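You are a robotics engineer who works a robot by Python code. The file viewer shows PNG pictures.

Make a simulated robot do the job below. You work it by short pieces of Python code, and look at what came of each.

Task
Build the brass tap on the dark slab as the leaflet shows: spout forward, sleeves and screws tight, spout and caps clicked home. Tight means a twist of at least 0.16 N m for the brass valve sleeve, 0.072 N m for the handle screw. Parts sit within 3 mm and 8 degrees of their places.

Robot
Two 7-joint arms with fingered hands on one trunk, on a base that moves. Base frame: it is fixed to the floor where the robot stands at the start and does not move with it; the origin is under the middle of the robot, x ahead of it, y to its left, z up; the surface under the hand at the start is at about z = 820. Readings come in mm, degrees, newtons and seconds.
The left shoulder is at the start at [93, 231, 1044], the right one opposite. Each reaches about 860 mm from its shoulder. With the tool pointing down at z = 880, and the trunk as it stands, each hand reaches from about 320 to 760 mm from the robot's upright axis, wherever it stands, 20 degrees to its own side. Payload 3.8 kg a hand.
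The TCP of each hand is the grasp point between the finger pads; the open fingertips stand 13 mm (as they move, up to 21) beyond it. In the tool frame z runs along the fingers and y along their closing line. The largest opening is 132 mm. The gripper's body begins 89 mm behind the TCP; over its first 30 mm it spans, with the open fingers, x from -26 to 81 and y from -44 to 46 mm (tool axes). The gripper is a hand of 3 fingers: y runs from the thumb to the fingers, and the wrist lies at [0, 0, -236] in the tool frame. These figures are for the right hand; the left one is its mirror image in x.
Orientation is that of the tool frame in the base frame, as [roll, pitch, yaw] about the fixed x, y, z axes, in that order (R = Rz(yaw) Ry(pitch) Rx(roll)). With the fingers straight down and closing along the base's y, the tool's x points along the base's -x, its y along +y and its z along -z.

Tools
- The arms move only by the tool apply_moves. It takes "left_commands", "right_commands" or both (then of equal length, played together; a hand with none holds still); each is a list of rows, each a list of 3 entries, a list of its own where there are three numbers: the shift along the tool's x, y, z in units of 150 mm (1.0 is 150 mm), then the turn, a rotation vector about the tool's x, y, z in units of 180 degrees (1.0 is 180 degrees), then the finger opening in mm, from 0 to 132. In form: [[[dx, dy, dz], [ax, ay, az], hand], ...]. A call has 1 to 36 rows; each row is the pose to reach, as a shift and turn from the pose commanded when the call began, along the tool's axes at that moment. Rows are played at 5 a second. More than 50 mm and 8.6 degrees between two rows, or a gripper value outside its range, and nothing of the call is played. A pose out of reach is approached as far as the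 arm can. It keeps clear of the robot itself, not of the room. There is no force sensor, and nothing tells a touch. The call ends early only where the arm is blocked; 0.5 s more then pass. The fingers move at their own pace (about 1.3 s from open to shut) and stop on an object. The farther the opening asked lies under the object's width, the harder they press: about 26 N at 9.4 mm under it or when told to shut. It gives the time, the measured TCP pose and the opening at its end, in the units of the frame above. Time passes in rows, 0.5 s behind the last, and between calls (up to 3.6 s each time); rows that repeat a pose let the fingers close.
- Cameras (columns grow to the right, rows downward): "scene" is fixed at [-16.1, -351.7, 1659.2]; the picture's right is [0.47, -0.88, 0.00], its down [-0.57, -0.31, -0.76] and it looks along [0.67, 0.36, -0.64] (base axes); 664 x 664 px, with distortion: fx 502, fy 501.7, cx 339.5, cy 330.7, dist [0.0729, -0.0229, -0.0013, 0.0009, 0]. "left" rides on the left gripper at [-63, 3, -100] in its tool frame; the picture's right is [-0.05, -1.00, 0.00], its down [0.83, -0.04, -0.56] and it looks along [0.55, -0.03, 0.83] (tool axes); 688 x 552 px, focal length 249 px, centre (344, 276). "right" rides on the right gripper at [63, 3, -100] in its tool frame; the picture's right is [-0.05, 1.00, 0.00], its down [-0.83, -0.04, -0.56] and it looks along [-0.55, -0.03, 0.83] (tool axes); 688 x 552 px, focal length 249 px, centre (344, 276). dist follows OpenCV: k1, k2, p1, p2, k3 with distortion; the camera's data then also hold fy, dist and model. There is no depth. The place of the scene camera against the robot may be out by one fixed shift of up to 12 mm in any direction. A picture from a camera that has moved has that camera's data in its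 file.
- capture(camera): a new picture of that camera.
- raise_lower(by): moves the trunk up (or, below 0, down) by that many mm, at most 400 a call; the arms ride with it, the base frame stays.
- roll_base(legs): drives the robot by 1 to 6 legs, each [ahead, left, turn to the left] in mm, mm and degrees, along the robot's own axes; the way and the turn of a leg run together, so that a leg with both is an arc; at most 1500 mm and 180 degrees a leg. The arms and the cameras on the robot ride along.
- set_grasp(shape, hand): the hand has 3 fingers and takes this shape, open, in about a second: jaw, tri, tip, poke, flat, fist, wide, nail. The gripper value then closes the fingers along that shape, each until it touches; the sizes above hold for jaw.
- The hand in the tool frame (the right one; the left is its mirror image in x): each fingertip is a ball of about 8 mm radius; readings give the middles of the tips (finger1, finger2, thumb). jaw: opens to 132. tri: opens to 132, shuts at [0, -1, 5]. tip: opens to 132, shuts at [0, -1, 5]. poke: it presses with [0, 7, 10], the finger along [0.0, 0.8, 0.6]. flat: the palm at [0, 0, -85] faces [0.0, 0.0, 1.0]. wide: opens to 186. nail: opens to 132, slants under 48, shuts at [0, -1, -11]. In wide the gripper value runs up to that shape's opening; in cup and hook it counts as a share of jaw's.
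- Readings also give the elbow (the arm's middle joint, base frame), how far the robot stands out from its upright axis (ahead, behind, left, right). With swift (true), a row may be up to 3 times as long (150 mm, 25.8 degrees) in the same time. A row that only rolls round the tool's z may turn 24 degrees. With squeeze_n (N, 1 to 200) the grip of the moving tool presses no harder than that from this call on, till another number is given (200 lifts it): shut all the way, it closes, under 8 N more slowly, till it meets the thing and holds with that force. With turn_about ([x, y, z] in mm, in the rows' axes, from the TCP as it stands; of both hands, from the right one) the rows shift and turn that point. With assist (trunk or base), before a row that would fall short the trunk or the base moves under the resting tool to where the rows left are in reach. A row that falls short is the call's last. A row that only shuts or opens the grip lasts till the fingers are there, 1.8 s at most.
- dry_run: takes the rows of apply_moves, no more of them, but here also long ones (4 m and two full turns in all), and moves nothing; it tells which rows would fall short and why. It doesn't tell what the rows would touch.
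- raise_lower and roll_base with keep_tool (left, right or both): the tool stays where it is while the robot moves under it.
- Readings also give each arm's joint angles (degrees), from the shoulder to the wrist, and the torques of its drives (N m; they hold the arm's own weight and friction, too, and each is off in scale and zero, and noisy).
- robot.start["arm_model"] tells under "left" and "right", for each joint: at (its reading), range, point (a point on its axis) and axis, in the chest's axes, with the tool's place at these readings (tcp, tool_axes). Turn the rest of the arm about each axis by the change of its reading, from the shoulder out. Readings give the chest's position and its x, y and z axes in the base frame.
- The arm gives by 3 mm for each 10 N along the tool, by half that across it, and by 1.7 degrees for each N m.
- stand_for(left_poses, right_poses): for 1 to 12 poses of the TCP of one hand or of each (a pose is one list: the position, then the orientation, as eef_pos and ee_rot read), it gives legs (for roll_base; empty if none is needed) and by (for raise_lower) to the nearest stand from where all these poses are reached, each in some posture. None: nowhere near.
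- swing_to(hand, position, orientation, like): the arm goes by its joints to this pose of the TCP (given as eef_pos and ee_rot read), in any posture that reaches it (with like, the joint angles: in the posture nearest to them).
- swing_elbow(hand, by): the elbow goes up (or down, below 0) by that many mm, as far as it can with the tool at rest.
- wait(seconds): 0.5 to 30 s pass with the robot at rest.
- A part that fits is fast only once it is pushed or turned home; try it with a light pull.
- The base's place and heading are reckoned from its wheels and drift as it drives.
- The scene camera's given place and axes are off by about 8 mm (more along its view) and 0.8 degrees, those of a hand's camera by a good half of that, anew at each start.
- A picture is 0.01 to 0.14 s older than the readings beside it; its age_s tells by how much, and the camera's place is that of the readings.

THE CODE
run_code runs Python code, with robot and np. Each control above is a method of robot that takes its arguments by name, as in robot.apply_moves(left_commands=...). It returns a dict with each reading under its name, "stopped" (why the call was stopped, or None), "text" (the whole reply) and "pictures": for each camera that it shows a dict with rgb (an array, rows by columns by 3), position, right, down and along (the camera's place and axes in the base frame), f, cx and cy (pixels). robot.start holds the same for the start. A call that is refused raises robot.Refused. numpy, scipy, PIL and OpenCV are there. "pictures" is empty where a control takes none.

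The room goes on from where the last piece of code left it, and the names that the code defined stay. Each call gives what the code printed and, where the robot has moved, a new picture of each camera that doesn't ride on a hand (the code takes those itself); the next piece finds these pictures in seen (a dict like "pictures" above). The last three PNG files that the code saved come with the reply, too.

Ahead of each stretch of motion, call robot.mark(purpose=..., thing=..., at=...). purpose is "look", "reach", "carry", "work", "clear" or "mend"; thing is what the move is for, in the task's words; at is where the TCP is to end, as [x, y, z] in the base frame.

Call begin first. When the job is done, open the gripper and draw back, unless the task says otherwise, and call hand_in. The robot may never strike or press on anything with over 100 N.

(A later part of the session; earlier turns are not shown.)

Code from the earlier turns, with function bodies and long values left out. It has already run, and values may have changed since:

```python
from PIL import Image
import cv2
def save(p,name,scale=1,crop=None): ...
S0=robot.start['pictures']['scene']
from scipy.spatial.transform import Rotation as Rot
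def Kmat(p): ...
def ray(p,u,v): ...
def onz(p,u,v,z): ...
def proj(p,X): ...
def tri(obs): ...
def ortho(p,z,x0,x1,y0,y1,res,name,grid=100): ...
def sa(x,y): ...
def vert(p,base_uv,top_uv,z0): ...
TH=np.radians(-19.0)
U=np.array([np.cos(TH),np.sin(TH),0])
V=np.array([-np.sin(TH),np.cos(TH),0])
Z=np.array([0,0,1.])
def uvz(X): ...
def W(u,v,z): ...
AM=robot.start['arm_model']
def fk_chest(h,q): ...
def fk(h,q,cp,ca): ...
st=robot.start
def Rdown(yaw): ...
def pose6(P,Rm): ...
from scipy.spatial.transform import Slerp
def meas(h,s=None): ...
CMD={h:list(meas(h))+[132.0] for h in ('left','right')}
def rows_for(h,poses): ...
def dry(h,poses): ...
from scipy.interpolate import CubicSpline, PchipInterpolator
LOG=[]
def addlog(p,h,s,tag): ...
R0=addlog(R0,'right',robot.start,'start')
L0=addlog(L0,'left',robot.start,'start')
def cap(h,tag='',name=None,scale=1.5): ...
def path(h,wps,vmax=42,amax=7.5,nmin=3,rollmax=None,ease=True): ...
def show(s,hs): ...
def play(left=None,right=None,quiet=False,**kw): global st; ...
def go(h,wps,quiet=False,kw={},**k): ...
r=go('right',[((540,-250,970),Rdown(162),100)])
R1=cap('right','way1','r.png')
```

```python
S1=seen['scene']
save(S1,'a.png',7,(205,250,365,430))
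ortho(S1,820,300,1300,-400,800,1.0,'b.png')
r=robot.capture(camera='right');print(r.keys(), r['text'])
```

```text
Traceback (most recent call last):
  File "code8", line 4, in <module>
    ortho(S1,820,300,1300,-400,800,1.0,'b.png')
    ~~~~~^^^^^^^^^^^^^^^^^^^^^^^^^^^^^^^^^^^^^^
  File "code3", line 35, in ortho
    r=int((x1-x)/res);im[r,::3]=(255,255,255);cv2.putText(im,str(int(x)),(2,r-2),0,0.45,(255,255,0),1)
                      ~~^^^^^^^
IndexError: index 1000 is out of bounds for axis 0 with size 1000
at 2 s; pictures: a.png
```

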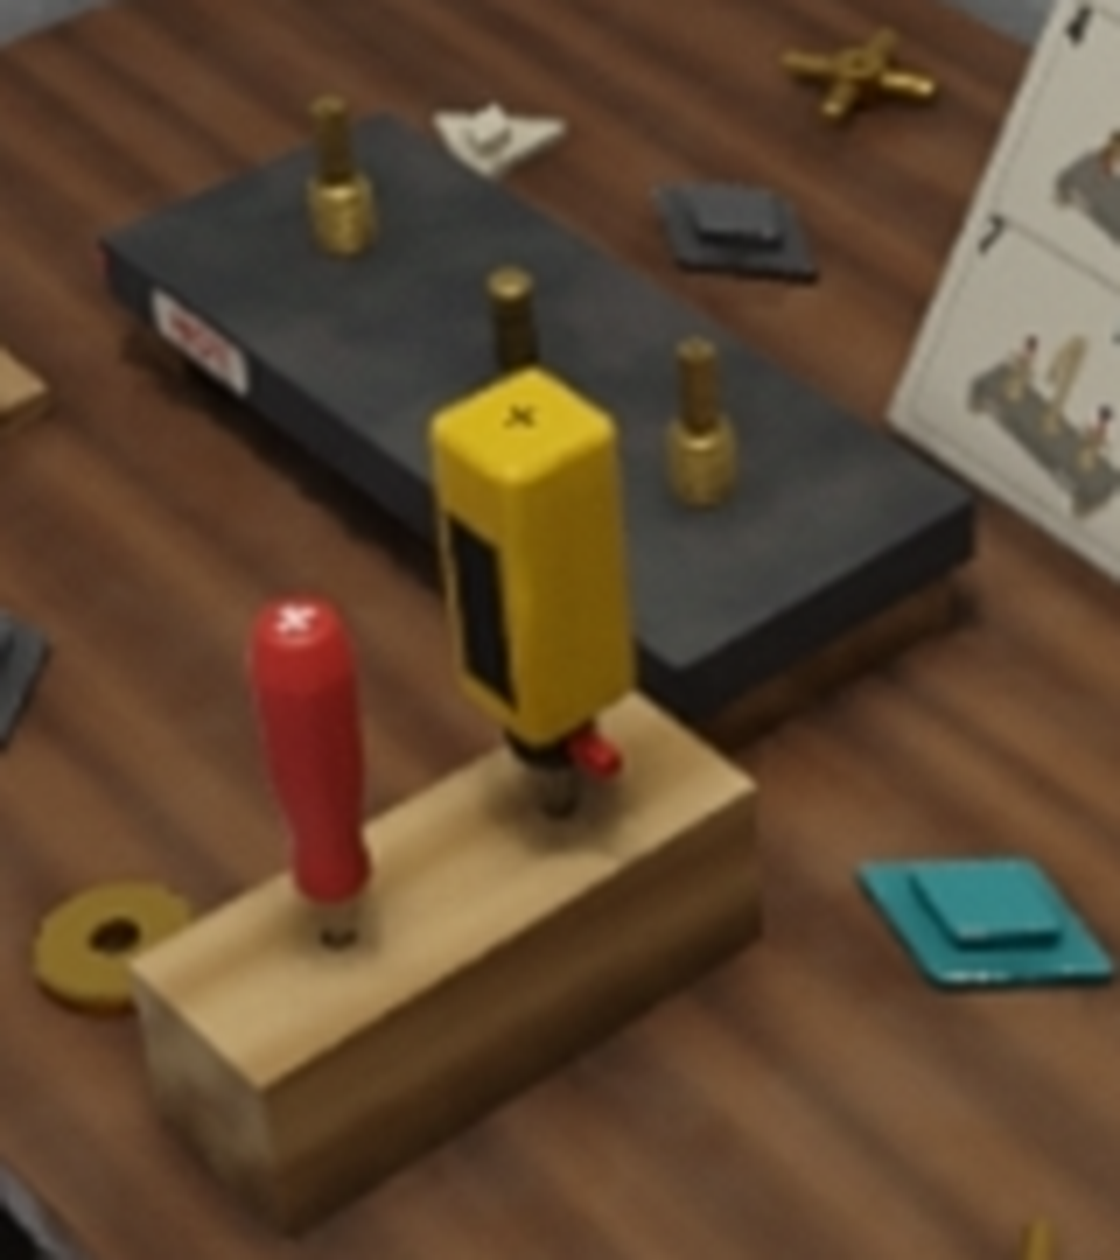

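```python
def ortho(p,z,x0,x1,y0,y1,res,name,grid=100):
    xs=np.arange(x1,x0,-res);ys=np.arange(y1,y0,-res)
    YY,XX=np.meshgrid(ys,xs)
    uv=proj(p,np.stack([XX.ravel(),YY.ravel(),np.full(XX.size,z)],1)).astype(np.float32)
    im=cv2.remap(np.asarray(p['rgb']).astype(np.uint8),uv[:,0].reshape(XX.shape),uv[:,1].reshape(XX.shape),cv2.INTER_CUBIC)
    if grid:
        for x in np.arange(np.ceil(x0/grid)*grid,x1,grid):
            r=min(int((x1-x)/res),im.shape[0]-1);im[r,::3]=(255,255,255);cv2.putText(im,str(int(x)),(2,r-2),0,0.45,(255,255,0),1)
        for y in np.arange(np.ceil(y0/grid)*grid,y1,grid):
            c=min(int((y1-y)/res),im.shape[1]-1);im[::3,c]=(255,255,255);cv2.putText(im,str(int(y)),(c+2,12),0,0.45,(255,255,0),1)
    if name: Image.fromarray(im).save(name)
    return im
r=robot.capture(camera='right');print(r.keys(), r['text'])
print(tri([(R0,88/1.5,541/1.5),(R1,333/1.5,511/1.5)]))
print(tri([(R0,334,301.5),(R1,853/1.5,235/1.5)]))
for p in LOG:
    if p['hand']=='right': print(p['R'].T@(p['position']-p['tcp']),(p['R'].T@np.array([p['right'],p['down'],p['along']]).T).T.round(4).tolist())
r=go('right',[((618,-415,935),Rdown(138),76)])
R2=cap('right','way2','r.png')
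```

```text
dict_keys(['stopped', 'text', 'taken', 'pictures']) taken
(array([ 643.5, -447.9,  866.4]), [0.8, 0.8])
(array([578.2, -61.9, 842.3]), [0.2, 0.2])
[  62.3    4.1 -101.6] [[-0.0526, 0.9987, -0.0005], [-0.8312, -0.0439, -0.5542], [-0.5535, -0.0287, 0.8324]]
[  62.3    1.9 -102.1] [[-0.0513, 0.9987, -0.003], [-0.8301, -0.0442, -0.556], [-0.5553, -0.026, 0.8313]]
right t 3.4 pos [ 620.1 -414.9  936.1] rot [-179.9, 0.0, 138.2] w 78.4 err [2.1 0.1 1.1] rerr [-0.07, 0.07, 0.2] q [122.3, 75.2, -74.6, 58.7, 96.8, -102.9, -35.9] elbow [329.8, -449.6, 1101.5]
at 3 s; pictures: scene, r.png
```

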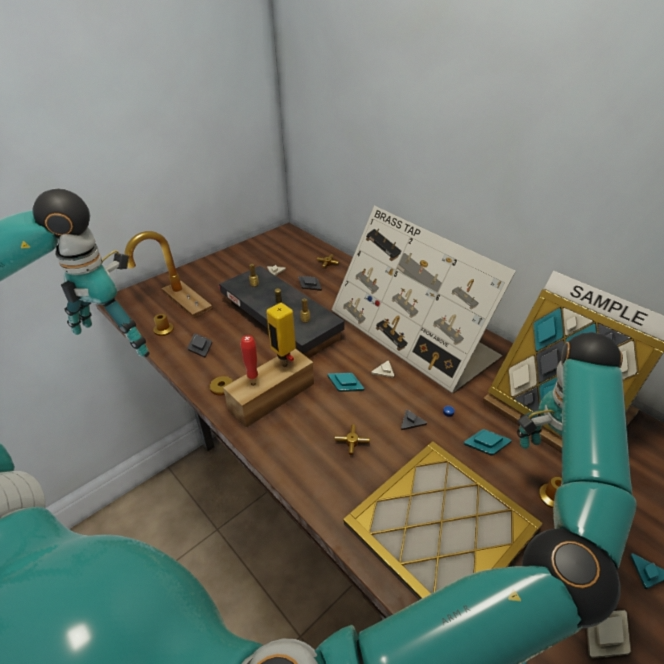

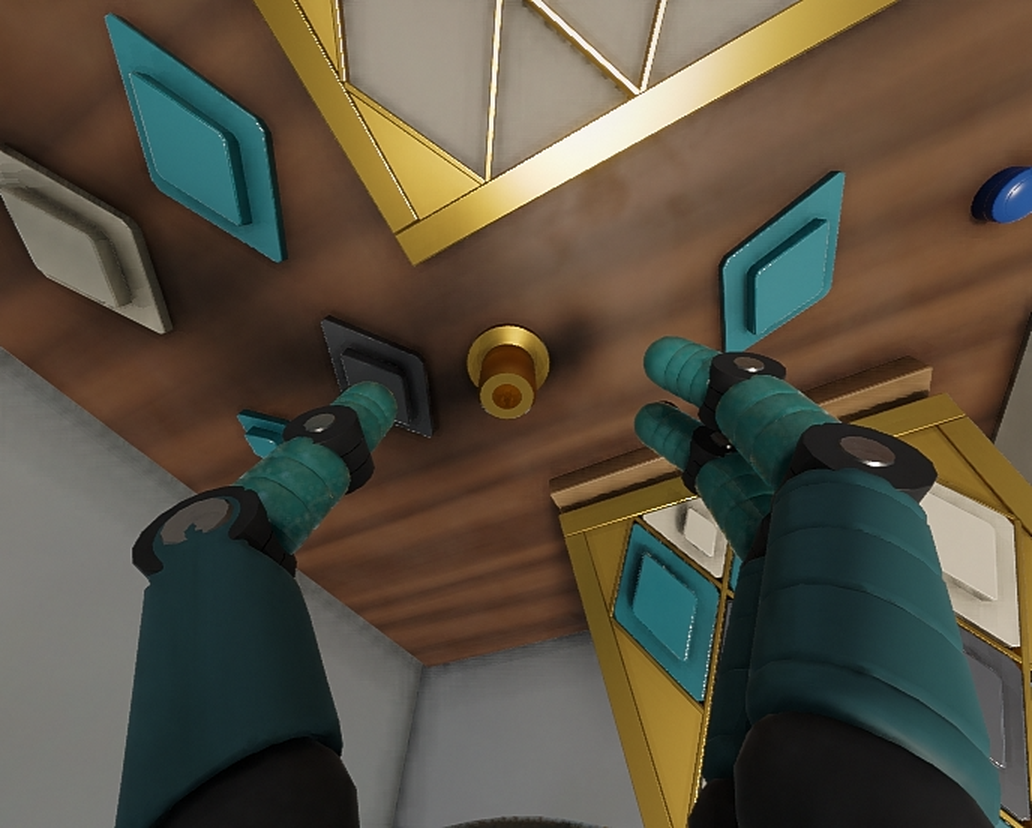

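```python
R0['cmd']=(np.array([438.1,-42.5,987.2]),Rdown(180));R1['cmd']=(np.array([540,-250,970.]),Rdown(162));R2['cmd']=(np.array([618,-415,935.]),Rdown(138));L0['cmd']=(L0['tcp'],Rdown(180))
def addlog(p,h,s,tag):
    p=dict(p);p['hand']=h;p['tag']=tag;p['tcp'],p['R']=meas(h,s);p['tips']=np.array(s[h+'_fingertips']);p['base']=np.array(s['robot x, y, heading']);p['width']=s[h+'_width']
    p['cmd']=(CMD[h][0].copy(),CMD[h][1].copy());p['q']=np.array(s[h+'_joint angles']);p['chest']=(np.array(s['chest position']),np.array(s['chest axes']))
    LOG.append(p);return p
def camR(p): return np.array([p['right'],p['down'],p['along']]).T
for p in (R0,R1,R2):
    print('meas',p['R'].T@(p['position']-p['tcp']),np.degrees(Rot.from_matrix(p['R'].T@camR(p)).as_rotvec()).round(2).tolist(),'cmd',p['cmd'][1].T@(p['position']-p['cmd'][0]),np.degrees(Rot.from_matrix(p['cmd'][1].T@camR(p)).as_rotvec()).round(2).tolist())
for i in range(3):
    p=robot.capture(camera='right')['pictures']['right'];print(p['position'],p['right'].tolist())
ims=[ortho(p,826,330,830,-640,-20,0.8,None,grid=100) for p in (R0,R1,R2)]
Image.fromarray(ims[0]).save('a.png');Image.fromarray(ims[1]).save('b.png');Image.fromarray(ims[2]).save('c.png')
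```

```text
meas [  62.3    4.1 -101.6] [-25.87, -27.22, 90.08] cmd [  62.3    4.2 -101.6] [-25.85, -27.25, 90.17]
meas [  62.3    1.9 -102.1] [-26.08, -27.19, 90.03] cmd [  63.6    2.9 -103.9] [-25.79, -27.16, 89.9]
meas [  62.6    3.  -100.3] [-25.89, -27.32, 89.94] cmd [  61.1    4.5 -101.4] [-25.85, -27.34, 89.72]
[ 575.6 -370.8 1036.4] [0.7036, 0.7106, -0.0026]
[ 575.6 -370.8 1036.4] [0.7036, 0.7106, -0.0026]
[ 575.6 -370.8 1036.4] [0.7036, 0.7106, -0.0026]
at 3 s; pictures: a.png, b.png, c.png
```

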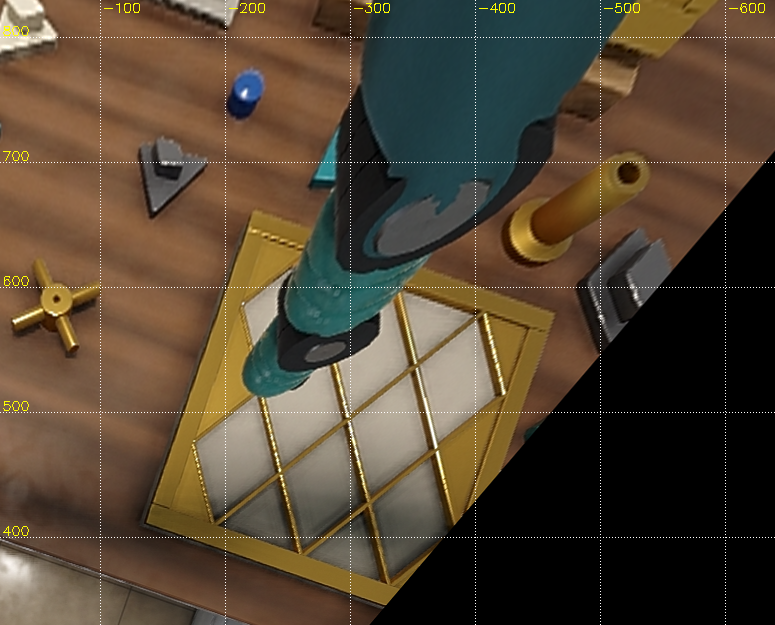

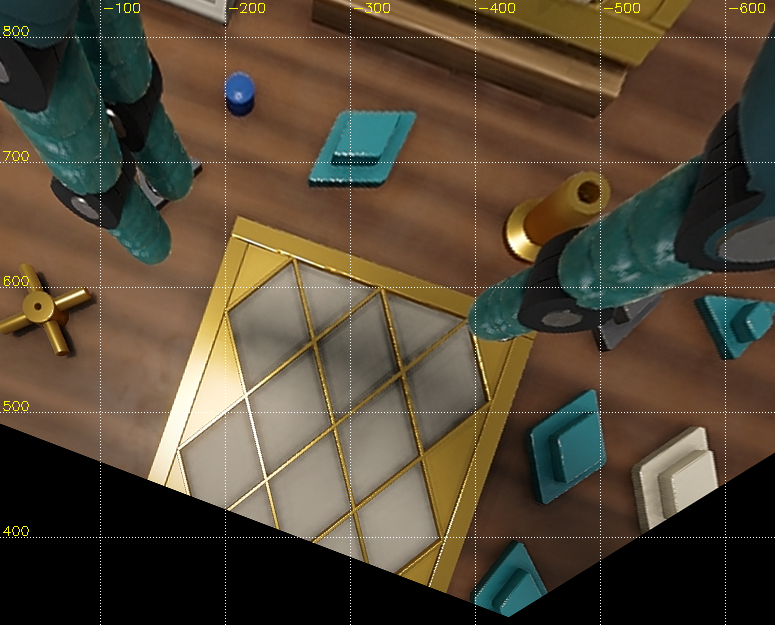

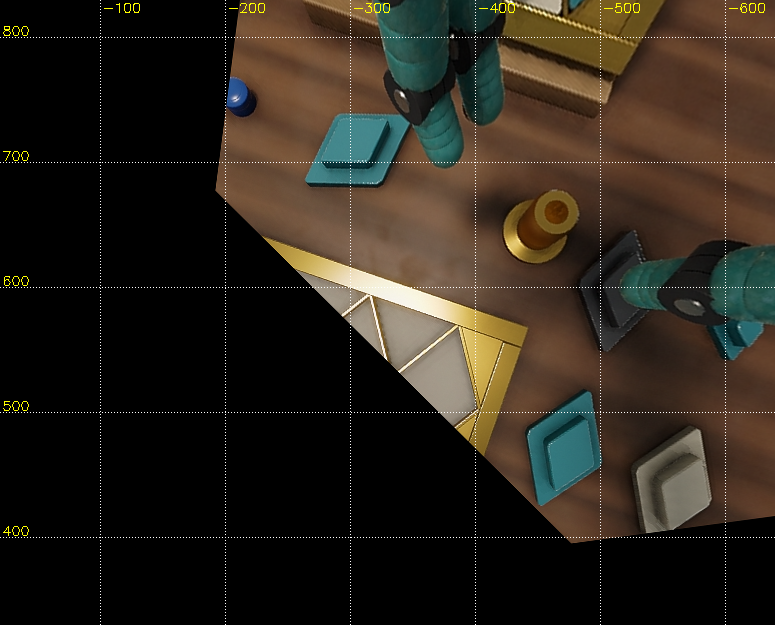

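```python
from PIL import ImageDraw
def toolcam(h):
    if h=='right':
        c=np.array([62.5,3.0,-101.0]);Rm=Rot.from_rotvec(np.radians([-25.92,-27.25,90.02])).as_matrix()
    else:
        c=L0['R'].T@(L0['position']-L0['tcp']);Rm=L0['R'].T@camR(L0)
    return dict(position=c,right=Rm[:,0],down=Rm[:,1],along=Rm[:,2],f=249.3,cx=344.,cy=276.)
def sphere_outline(p,C,r,n=60):
    o=np.array(p['position']);d=np.array(C)-o;D=np.linalg.norm(d);d/=D
    a=np.cross(d,[0.3,0.5,0.8]);a/=np.linalg.norm(a);b=np.cross(d,a)
    t=np.linspace(0,2*np.pi,n);rr=r*np.sqrt(1-r*r/D/D)
    return proj(p,o+d*(D-r*r/D)+rr*(np.outer(np.cos(t),a)+np.outer(np.sin(t),b)))
def zoom(p,box,k,curves=(),pts=(),name=None,ticks=10,gamma=1.0):
    x0,y0,x1,y1=[int(b) for b in box]
    a=np.asarray(p['rgb']).astype(np.float32)/255
    if gamma!=1: a=a**gamma
    M=np.array([[k,0,-x0*k],[0,k,-y0*k]],float)   # pixel centre (x0,y0) -> (0,0)
    im=cv2.warpAffine((a*255).astype(np.uint8),M,(int((x1-x0)*k),int((y1-y0)*k)),flags=cv2.INTER_CUBIC)
    for i,c in enumerate(curves):
        for u,v in c: cv2.circle(im,(int(round((u-x0)*k)),int(round((v-y0)*k))),1,[(255,0,0),(0,255,0),(0,128,255),(255,0,255)][i%4],-1)
    for u,v in pts: cv2.drawMarker(im,(int(round((u-x0)*k)),int(round((v-y0)*k))),(255,0,255),cv2.MARKER_CROSS,9,1)
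    if ticks:
        for x in range(-(-x0//ticks)*ticks,x1,ticks):
            cv2.line(im,(int((x-x0)*k),0),(int((x-x0)*k),6),(255,255,0),1);cv2.putText(im,str(x),(int((x-x0)*k)+2,16),0,0.35,(255,255,0),1)
        for y in range(-(-y0//ticks)*ticks,y1,ticks):
            cv2.line(im,(0,int((y-y0)*k)),(6,int((y-y0)*k)),(255,255,0),1);cv2.putText(im,str(y),(8,int((y-y0)*k)+4),0,0.35,(255,255,0),1)
    if name: Image.fromarray(im).save(name)
    return im
tc=toolcam('right')
ims=[zoom(p,(150,205,560,335),3,[sphere_outline(tc,t,8) for t in p['tips']],ticks=20) for p in (R0,R1,R2)]
Image.fromarray(np.vstack(ims)).save('a.png')
print([p['tips'].tolist() for p in (R0,R1,R2)])
```

```text
[[[12.3, 73.9, 4.9], [-11.6, 73.5, 4.7], [-0.7, -75.0, 4.2]], [[12.2, 57.2, 6.3], [-12.9, 56.8, 5.7], [0.5, -58.4, 3.9]], [[12.4, 46.5, 5.4], [-11.9, 46.2, 4.8], [-0.2, -48.1, 4.2]]]
at 3 s; pictures: a.png
```

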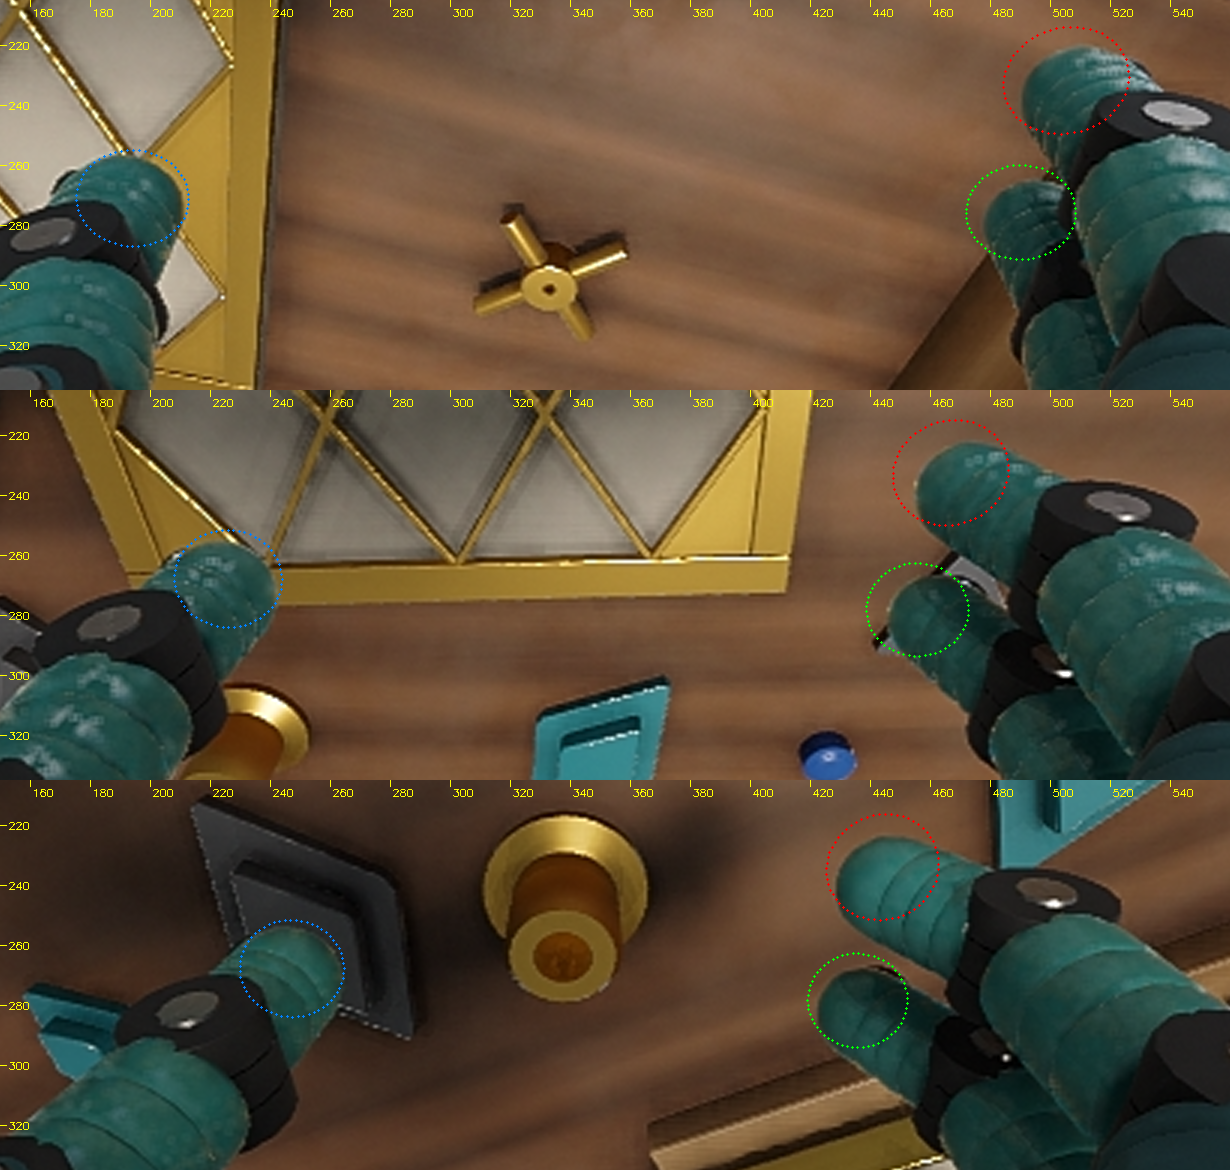

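```python
from scipy.optimize import least_squares
from scipy.ndimage import map_coordinates, gaussian_filter
def circ(C,r,n=48,ax=None,a0=0,a1=360):
    t=np.radians(np.linspace(a0,a1,n,endpoint=(a1-a0)<360))
    if ax is None: a,b=np.array([1.,0,0]),np.array([0,1.,0])
    else:
        ax=np.array(ax,float)/np.linalg.norm(ax);a=np.array([1.,0,0])-ax*ax[0];a/=np.linalg.norm(a);b=np.cross(ax,a)
    return np.array(C,float)+r*(np.outer(np.cos(t),a)+np.outer(np.sin(t),b))
def samp(p,uv):
    if 'f32' not in p: p['f32']=np.asarray(p['rgb']).astype(np.float32)
    uv=np.asarray(uv,np.float32);sh=uv.shape[:-1];m=uv.reshape(-1,2)
    out=np.stack([map_coordinates(p['f32'][...,c],[m[:,1],m[:,0]],order=1,mode='nearest') for c in range(3)],-1)
    return out.reshape(sh+(3,))
def edges(p,uv,nrm,rng=2.5,minmag=6):
    """strongest colour edge along the normals, subpixel"""
    s=np.arange(-rng-1,rng+1.01,0.25);out=[];mags=[]
    tg=np.stack([-nrm[:,1],nrm[:,0]],1)
    pr=sum(samp(p,uv[:,None,:]+nrm[:,None,:]*s[None,:,None]+tg[:,None,:]*o) for o in (-0.7,0,0.7))/3
    from scipy.ndimage import gaussian_filter1d
    g=np.linalg.norm(gaussian_filter1d(pr,2.0,axis=1,order=1),axis=2)*4
    for i in range(len(uv)):
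        gi=g[i].copy();k=4+np.argmax(gi[4:-4])
        if gi[k]<minmag or k==4 or k==len(s)-5: out.append([np.nan,np.nan]);mags.append(0);continue
        d=0.5*(gi[k-1]-gi[k+1])/(gi[k-1]-2*gi[k]+gi[k+1]);out.append(uv[i]+nrm[i]*(s[k]+0.25*d));mags.append(gi[k])
    return np.array(out),np.array(mags)
def circ_edges(p,C,r,rng=2.5,n=48,ax=None,a0=0,a1=360):
    uv=proj(p,circ(C,r,n,ax,a0,a1));uv2=proj(p,circ(C,r,n,ax,a0+1,a1+1));tg=uv2-uv;tg/=np.linalg.norm(tg,axis=1)[:,None]
    e,m=edges(p,uv,np.stack([tg[:,1],-tg[:,0]],1),rng)
    return e[m>0]
def back(p,e,z):
    e=np.atleast_2d(e);xy=cv2.undistortPoints(e[None].astype(float),Kmat(p),np.array(p.get('dist',np.zeros(5)),float))[0]
    w=np.c_[xy,np.ones(len(xy))]@camR(p).T;o=np.array(p['position'])
    return o+w*((z-o[2])/w[:,2])[:,None]
def fitc(p,C,r,fixr=False,rngs=(3,2,1.5),**k):
    """horizontal circle at the height C[2] in one picture"""
    C=np.array(C,float)
    for rng in rngs:
        e=circ_edges(p,C,r,rng,**k);X=back(p,e,C[2])[:,:2]
        f=lambda x: np.linalg.norm(X-x[:2],axis=1)-(r if fixr else x[2])
        s=least_squares(f,[C[0],C[1],r],loss='soft_l1',f_scale=0.2);C[:2]=s.x[:2]
        if not fixr: r=s.x[2]
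    return C,r,float(np.median(np.abs(s.fun))),len(e)
X,res=tri([(R0,88/1.5,541/1.5),(R1,333/1.5,511/1.5),(R2,337.3,263.5)]);print(X,res)
obs=[]
for p,uv in ((R0,(88/1.5-.17,541/1.5-.17)),(R1,(333/1.5-.17,511/1.5-.17)),(R2,(337.3,263.5))):
    C,r_,e,n=fitc(p,onz(p,*uv,X[2]),7);print(C,r_,e,n);obs.append((p,*proj(p,C)[0]))
X,res=tri(obs);print(X,res)
print('top',fitc(R2,onz(R2,337.3,263.5,X[2]),13))
for z in (822,825,828): print('flange',fitc(R2,[X[0],X[1],z],23.5))
ims=[]
for p in (R0,R1,R2):
    c=proj(p,X-[0,0,20])[0]
    ims.append(zoom(p,(c[0]-40,c[1]-40,c[0]+40,c[1]+40),5,[proj(p,circ(X,13)),proj(p,circ(X,7)),proj(p,circ([X[0],X[1],824],23.5))])[:395,:395])
Image.fromarray(np.hstack(ims)).save('a.png')
```

```text
[ 642.8 -446.4  867.4] [1.2, 0.6, 0.7]
[ 641.8 -446.3  867.4] 7.7880505180503 3.373915933302385e-06 48
[ 643.7 -446.7  867.4] 7.4256697940764855 1.4130071388507304e-06 48
[ 644.  -446.   867.4] 7.577846611319572 6.063747575169032e-07 48
[ 643.2 -446.5  867.3] [1.2, 0.4, 0.9]
top (array([ 644.5, -446.1,  867.3]), np.float64(14.120341931557013), 1.4576901605778403e-06, 48)
flange (array([ 642.7, -446.6,  822. ]), np.float64(22.99047116723179), 6.189582784088543e-07, 18)
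flange (array([ 645.5, -446.6,  825. ]), np.float64(25.771067608788382), 6.2550788406667834e-06, 22)
flange (array([ 644., -446.,  828.]), np.float64(24.359883798081327), 3.134573191232448e-06, 34)
at 3 s; pictures: a.png
```

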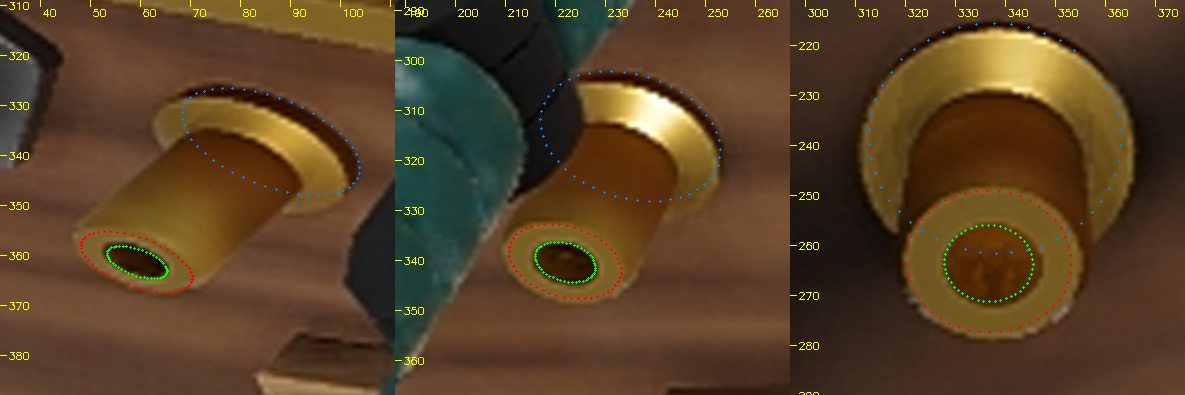

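```python
C=np.array([644.5,-446.1,867.3])
e=circ_edges(R2,C,14.1,2);Xb=back(R2,e,C[2])[:,:2]
print((np.linalg.norm(Xb-C[:2],axis=1)-14.1).round(2).tolist())
s=least_squares(lambda x: np.linalg.norm(Xb-x[:2],axis=1)-x[2],[644,-446,14],loss='soft_l1',f_scale=0.2);print(s.x,s.fun.round(3).tolist())
import scipy;print(scipy.__version__)
```

```text
[0.09]
[ 644.3 -446.    14.3] [-0.0]
1.16.1
at 3 s; pictures: none, as the robot has not moved
```

```python
np.set_printoptions(precision=2,suppress=True,linewidth=170,legacy='1.25')
def back(p,e,z):
    e=np.atleast_2d(e);xy=cv2.undistortPoints(e[:,None].astype(float),Kmat(p),np.array(p.get('dist',np.zeros(5)),float)).reshape(-1,2)
    w=np.c_[xy,np.ones(len(xy))]@camR(p).T;o=np.array(p['position'])
    return o+w*((z-o[2])/w[:,2])[:,None]
obs=[]
for p,uv in ((R0,(88/1.5-.17,541/1.5-.17)),(R1,(333/1.5-.17,511/1.5-.17)),(R2,(337.3,263.5))):
    C,r_,e,n=fitc(p,onz(p,*uv,X[2]),7);print(C,r_,e,n);obs.append((p,*proj(p,C)[0]))
X,res=tri(obs);print(X,res)
print('top',fitc(R2,onz(R2,337.3,263.5,X[2]),14))
for z in (822,825,828,831): print('flange',fitc(R2,[X[0],X[1],z],24.5))
```

```text
[ 642.12 -446.41  867.34] 7.47591803236485 0.0850439648303043 48
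[ 643.68 -446.88  867.34] 7.541821199941807 0.07071280983212436 48
[ 643.93 -446.32  867.34] 7.728995989329859 0.07406490466650162 48
[ 643.4  -446.8   867.17] [1.0, 0.3, 0.7]
top (array([ 644.02, -446.47,  867.17]), 14.104901413199075, 0.10103786263786763, 48)
flange (array([ 646.67, -449.42,  822.  ]), 25.997720237259333, 0.09258543623653637, 38)
flange (array([ 645.7 , -448.33,  825.  ]), 25.651013766938593, 0.10019184335363107, 39)
flange (array([ 644.71, -447.23,  828.  ]), 25.287175375053987, 0.0982791210526841, 39)
flange (array([ 643.72, -446.13,  831.  ]), 24.923648479469758, 0.09731086860279703, 39)
at 3 s; pictures: none, as the robot has not moved
```

```python
robot.mark(purpose='reach',thing='brass valve sleeve (right)',at=[644,-446,860])
r=go('right',[((643.5,-446.3,893),Rdown(125),54)],vmax=25)
R3=cap('right','above sleeve2','r.png')
print(R3['position'],R3['R'].T@(R3['position']-R3['tcp']))
c=proj(R3,X)[0]
print(fitc(R3,X,7.5),fitc(R3,X,14.1),fitc(R3,[X[0],X[1],830.5],25))
tc=toolcam('right')
zoom(R3,(240,160,460,330),5,[proj(R3,circ(X,14)),proj(R3,circ([X[0],X[1],830.5],25))]+[sphere_outline(tc,t,8) for t in R3['tips']],name='a.png')
```

```text
right t 4.5 pos [ 643.7 -443.9  892.2] rot [-179.8, -0.2, 125.3] w 53.1 err [ 0.2  2.4 -0.8] rerr [0.05, 0.28, 0.3] q [118.4, 70.4, -75.2, 46.5, 95.0, -98.8, -31.9] elbow [347.8, -431.9, 1079.9]
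[ 611.3 -391.7  994.7] [  61.68    3.36 -102.3 ]
Traceback (most recent call last):
  File "code15", line 7, in <module>
    print(fitc(R3,X,7.5),fitc(R3,X,14.1),fitc(R3,[X[0],X[1],830.5],25))
          ~~~~^^^^^^^^^^
  File "code12", line 39, in fitc
    e=circ_edges(p,C,r,rng,**k);X=back(p,e,C[2])[:,:2]
                                  ~~~~^^^^^^^^^^
  File "code14", line 4, in back
    e=np.atleast_2d(e);xy=cv2.undistortPoints(e[:,None].astype(float),Kmat(p),np.array(p.get('dist',np.zeros(5)),float)).reshape(-1,2)
                          ~~~~~~~~~~~~~~~~~~~^^^^^^^^^^^^^^^^^^^^^^^^^^^^^^^^^^^^^^^^^^^^^^^^^^^^^^^^^^^^^^^^^^^^^^^^^^^
cv2.error: OpenCV(4.12.0) /io/opencv/modules/calib3d/src/undistort.dispatch.cpp:347: error: (-215:Assertion failed) CV_IS_MAT(_src) && CV_IS_MAT(_dst) && (_src->rows == 1 || _src->cols == 1) && (_dst->rows == 1 || _dst->cols == 1) && _src->cols + _src->rows - 1 == _dst->rows + _dst->cols - 1 && (CV_MAT_TYPE(_src->type) == CV_32FC2 || CV_MAT_TYPE(_src->type) == CV_64FC2) && (CV_MAT_TYPE(_dst->type) == CV_32FC2 || CV_MAT_TYPE(_dst->type) == CV_64FC2) in function 'cvUndistortPointsInternal'
at 4 s; pictures: scene, r.png
```

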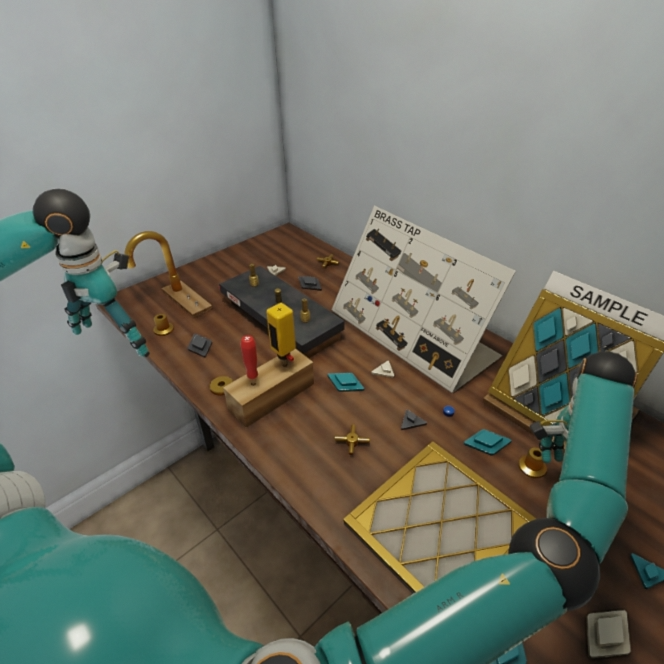

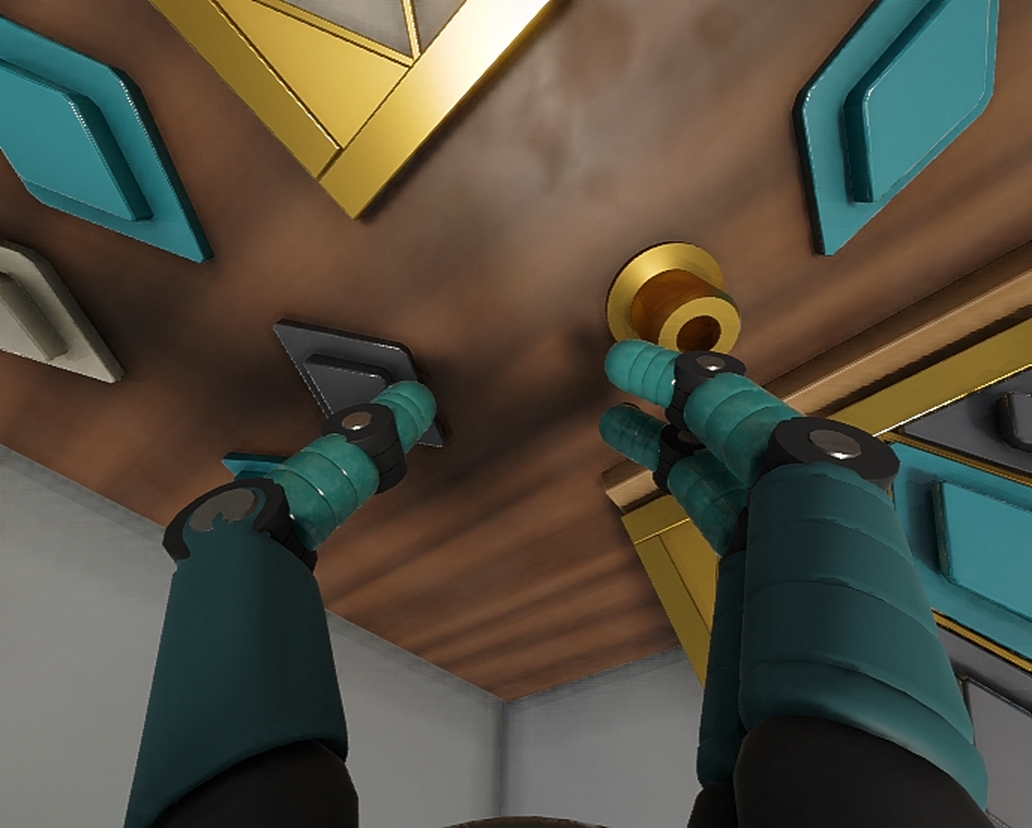

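```python
def fitc(p,C,r,fixr=False,rngs=(3,2,1.5),**k):
    C=np.array(C,float)
    for rng in rngs:
        e=circ_edges(p,C,r,rng,**k)
        if len(e)<5: return C,r,9.9,len(e)
        X=back(p,e,C[2])[:,:2]
        f=lambda x: np.linalg.norm(X-x[:2],axis=1)-(r if fixr else x[2])
        s=least_squares(f,[C[0],C[1],r],loss='soft_l1',f_scale=0.2);C[:2]=s.x[:2]
        if not fixr: r=s.x[2]
    return C,round(float(r),2),round(float(np.median(np.abs(s.fun))),2),len(e)
X0=onz(R3,700/1.5,332/1.5,867.2);print(X0)
a=fitc(R3,X0,7.5);print(a,fitc(R3,a[0],14.1),fitc(R3,[a[0][0],a[0][1],830.5],25))
X=a[0]
R3b=cap('right','above sleeve2 b');print(fitc(R3b,X,7.5))
S2=seen['scene']
d=np.abs(S2['rgb'].astype(float)-S1['rgb']).max(2)
Image.fromarray(np.clip(d*4,0,255).astype(np.uint8)).save('b.png')
tc=toolcam('right')
zoom(R3,(240,140,520,330),4,[proj(R3,circ(X,14)),proj(R3,circ([X[0],X[1],830.5],25))]+[sphere_outline(tc,t,8) for t in R3['tips']],name='a.png')
```

```text
[ 693.06 -398.34  867.2 ]
(array([ 693.51, -399.82,  867.2 ]), 7.74, 0.05, 42) (array([ 693.46, -399.68,  867.2 ]), 14.0, 0.09, 41) (array([ 693.3 , -399.81,  830.5 ]), 25.04, 0.09, 35)
(array([ 693.51, -399.82,  867.2 ]), 7.74, 0.06, 44)
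at 4 s; pictures: b.png, a.png
```

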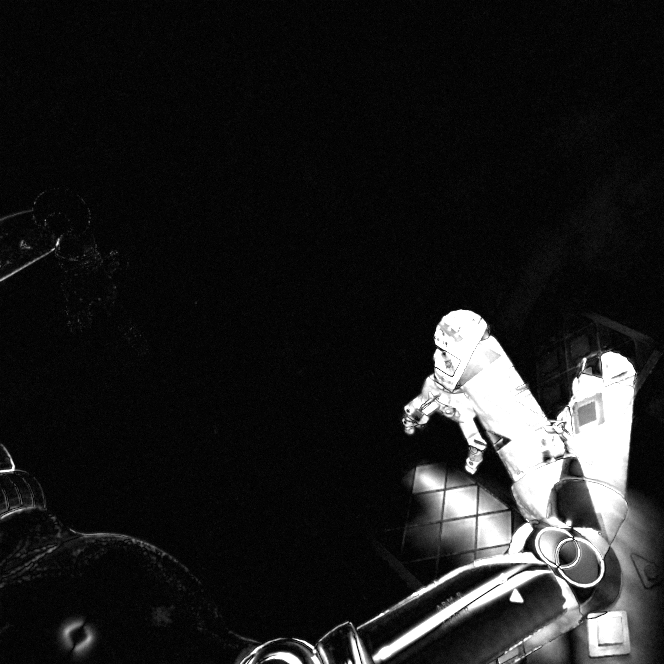

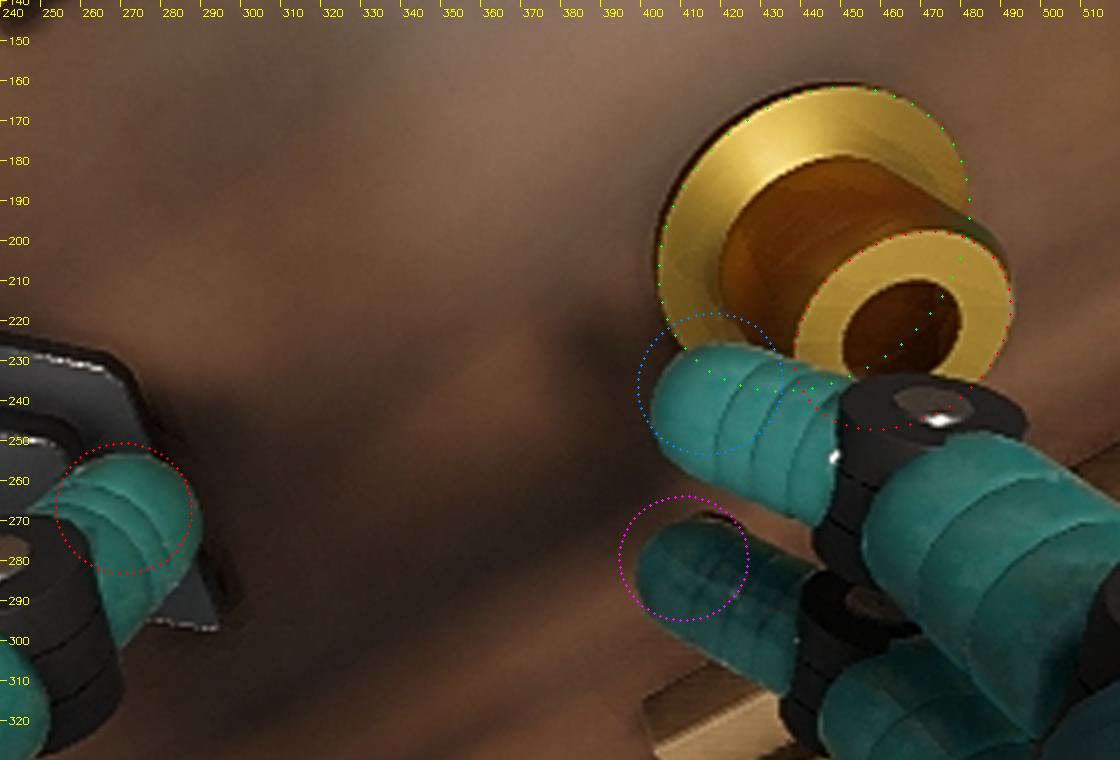

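```python
wp=[((693.4,-399.8,893),Rdown(140),54)]
print(dry('right',wp+[((693.4,-399.8,858),Rdown(140),54)]))
robot.mark(purpose='reach',thing='brass valve sleeve (right)',at=[693,-400,860])
r=go('right',wp,vmax=25)
R4=cap('right','above sleeve2 new','r.png')
print(R4['position'],R4['R'].T@(R4['position']-R4['tcp']))
a=fitc(R4,X,7.6);print(a,fitc(R4,a[0],14.1),fitc(R4,[a[0][0],a[0][1],830.5],25))
zoom(R4,(240,160,460,330),5,[proj(R4,circ(X,14)),proj(R4,circ([X[0],X[1],830.5],25))]+[sphere_outline(tc,t,8) for t in R4['tips']],name='a.png')
```

```text
every row is in reach
right fingertips at the last pose, as now bent (base frame): [[706.0, -366.0, 853.0], [724.0, -381.0, 853.0], [670.0, -427.0, 854.0]]
right t 5.7 pos [ 691.1 -398.7  893.6] rot [-179.8, 0.1, 139.9] w 53.3 err [-2.3  1.1  0.6] rerr [-0.22, 0.05, -0.1] q [123.6, 49.9, -76.5, 14.4, 90.2, -99.2, -57.8] elbow [402.2, -326.7, 1080.9]
[ 645.5 -356.1  993.4] [ 62.15   2.86 -99.92]
(array([ 693.65, -402.43,  867.2 ]), 9.73, 0.22, 7) (array([ 693.65, -402.43,  867.2 ]), 14.1, 9.9, 3) (array([ 688.8 , -409.35,  830.5 ]), 31.76, 0.23, 5)
at 6 s; pictures: scene, r.png, a.png
```

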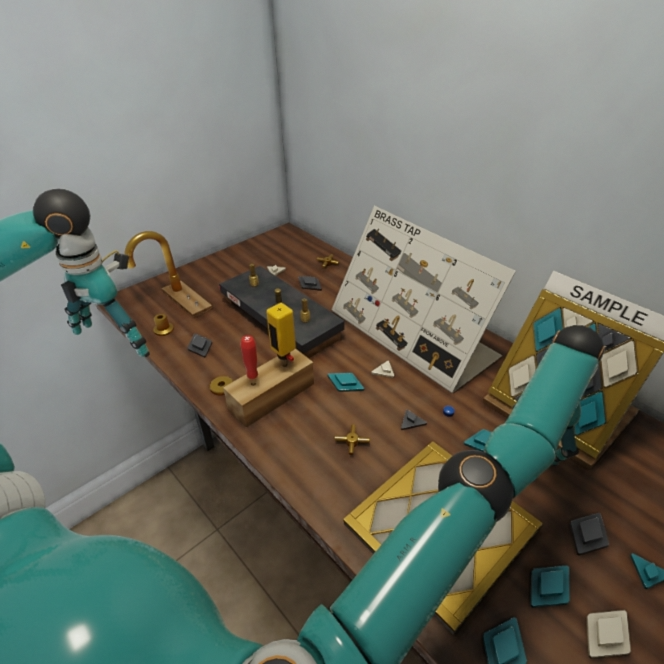

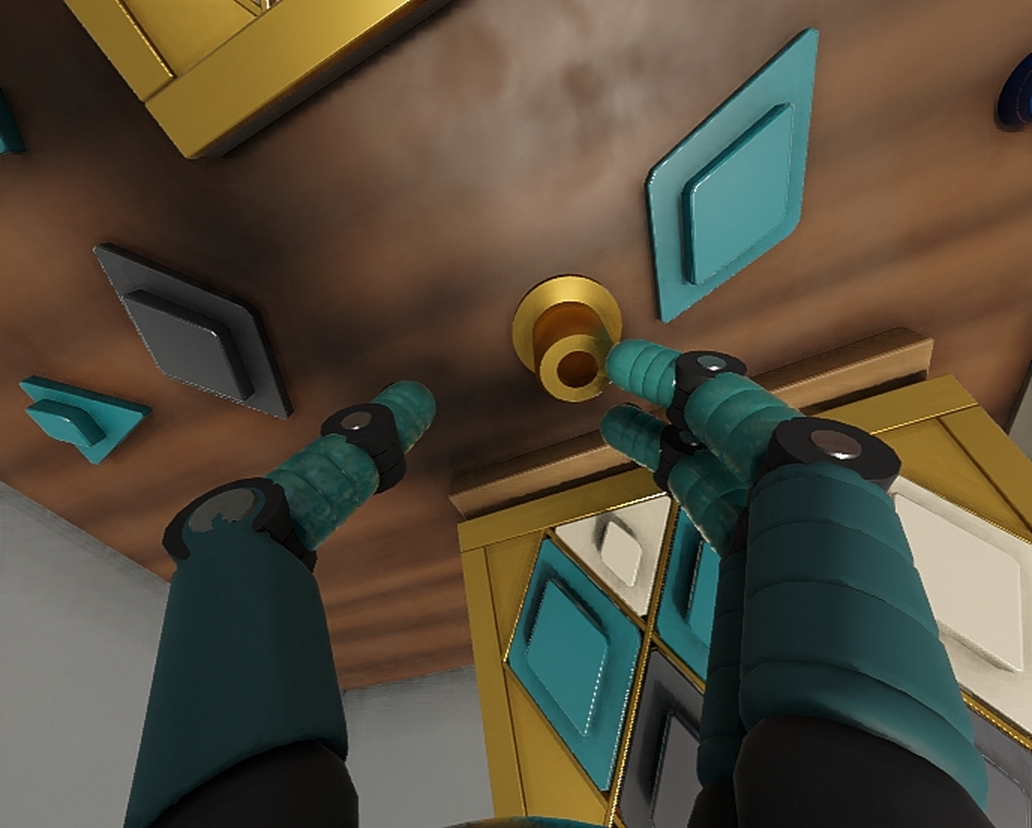

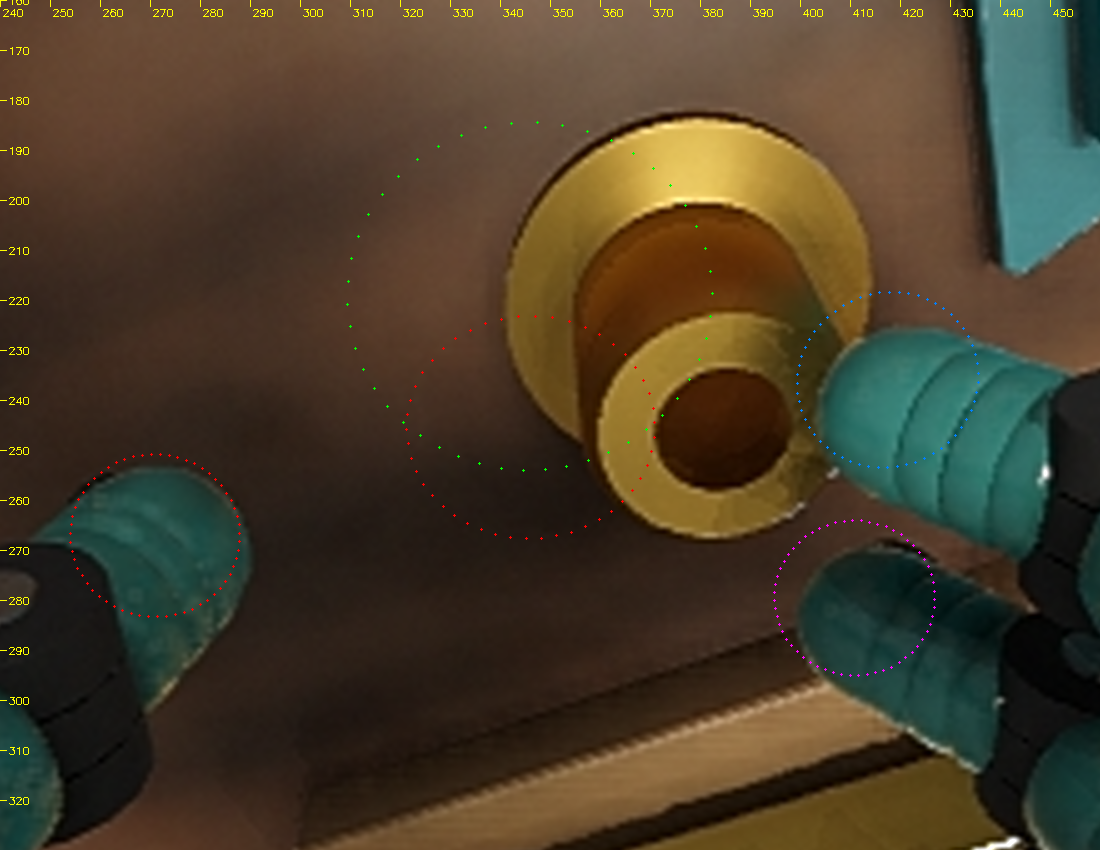

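```python
X0=onz(R4,384.3,245.5,867.2)
a=fitc(R4,X0,7.6);print(a,fitc(R4,a[0],14.1),fitc(R4,[a[0][0],a[0][1],830.5],25))
X=a[0]
R4b=cap('right','b');print(fitc(R4b,X,7.6))
print(dry('right',[((X[0],X[1],885),Rdown(140),54),((X[0],X[1],860),Rdown(140),54)]))
```

```text
(array([ 708.09, -383.78,  867.2 ]), 7.7, 0.05, 48) (array([ 708.09, -383.84,  867.2 ]), 14.06, 0.04, 42) (array([ 708.  , -383.79,  830.5 ]), 24.95, 0.06, 42)
(array([ 708.09, -383.77,  867.2 ]), 7.7, 0.04, 48)
right hand would fall short: row 1, 2 (row 1: the arm is stretched; short by 24.0 mm and 0.0 degrees; no clear posture reaches the last pose from here; it does with the base 100.0 mm ahead and 0.0 to the left; it does with the tool turned by [1.0, -15.0, 0.0] degrees about the base axes; with assist the robot looks for a place from which the rows are in reach)
right fingertips at the last pose, as now bent (base frame): [[720.0, -350.0, 855.0], [739.0, -365.0, 855.0], [685.0, -411.0, 856.0]]
at 6 s; pictures: scene
```

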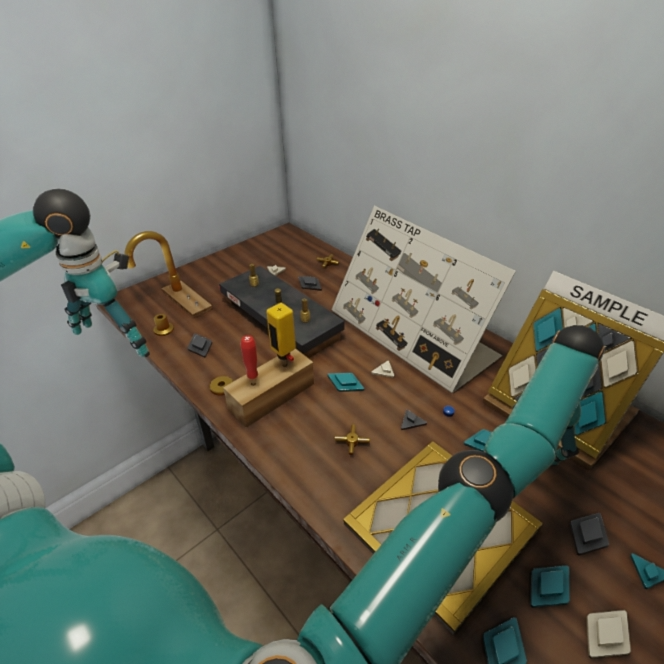

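```python
def sync(hs=('left','right')):
    for h in hs:
        P,Rm=meas(h);CMD[h][0]=P;CMD[h][1]=Rm
def base_state(s): print({k:s[k] for k in ('t','robot x, y, heading','stands out','chest position','trunk travel left (down, up)')},s['chest axes'][0],s['stopped'])
robot.mark(purpose='reach',thing='brass valve sleeve (right)',at=[708,-384,860])
st=robot.roll_base(legs=[[75,15,0]],keep_tool='right');base_state(st);show(st,('left','right'))
R5=cap('right','after roll','r.png')
a=fitc(R5,X,7.6,rngs=(6,3,2,1.5));print(a,fitc(R5,a[0],14.1),fitc(R5,[a[0][0],a[0][1],830.5],25))
print(R5['position'],R5['R'].T@(R5['position']-R5['tcp']))
```

```text
{'t': 9.3, 'robot x, y, heading': [74.9, 17.4, -0.0], 'stands out': [678.0, 283.0, 577.0, 525.0], 'chest position': [125.8, 13.9, 1024.7], 'trunk travel left (down, up)': [-325.0, 156.0]} [0.8577, 0.0003, -0.5142] None
left t 9.3 pos [ 478.5  348.3 1077.3] rot [180.0, -0.1, 180.0] w 132.2 err [76.2 15.  -1.2] rerr [0.0, 0.0, 0.0] q [161.5, 97.4, -92.0, 105.2, -57.8, 115.1, -43.8] elbow [276.5, 522.4, 1175.7]
right t 9.3 pos [ 693.  -398.8  893. ] rot [-179.9, -0.1, 140.0] w 53.3 err [-0.4  1.   0. ] rerr [-0.01, 0.14, 0.0] q [117.7, 76.5, -76.2, 63.1, 98.2, -97.0, -35.9] elbow [399.7, -443.1, 1089.1]
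(array([ 707.53, -383.14,  867.2 ]), 7.65, 0.03, 48) (array([ 707.56, -383.24,  867.2 ]), 14.0, 0.05, 43) (array([ 707.32, -383.21,  830.5 ]), 24.8, 0.1, 39)
[ 647.6 -356.2  993.4] [  62.34    3.28 -100.3 ]
at 9 s; pictures: scene, r.png
```

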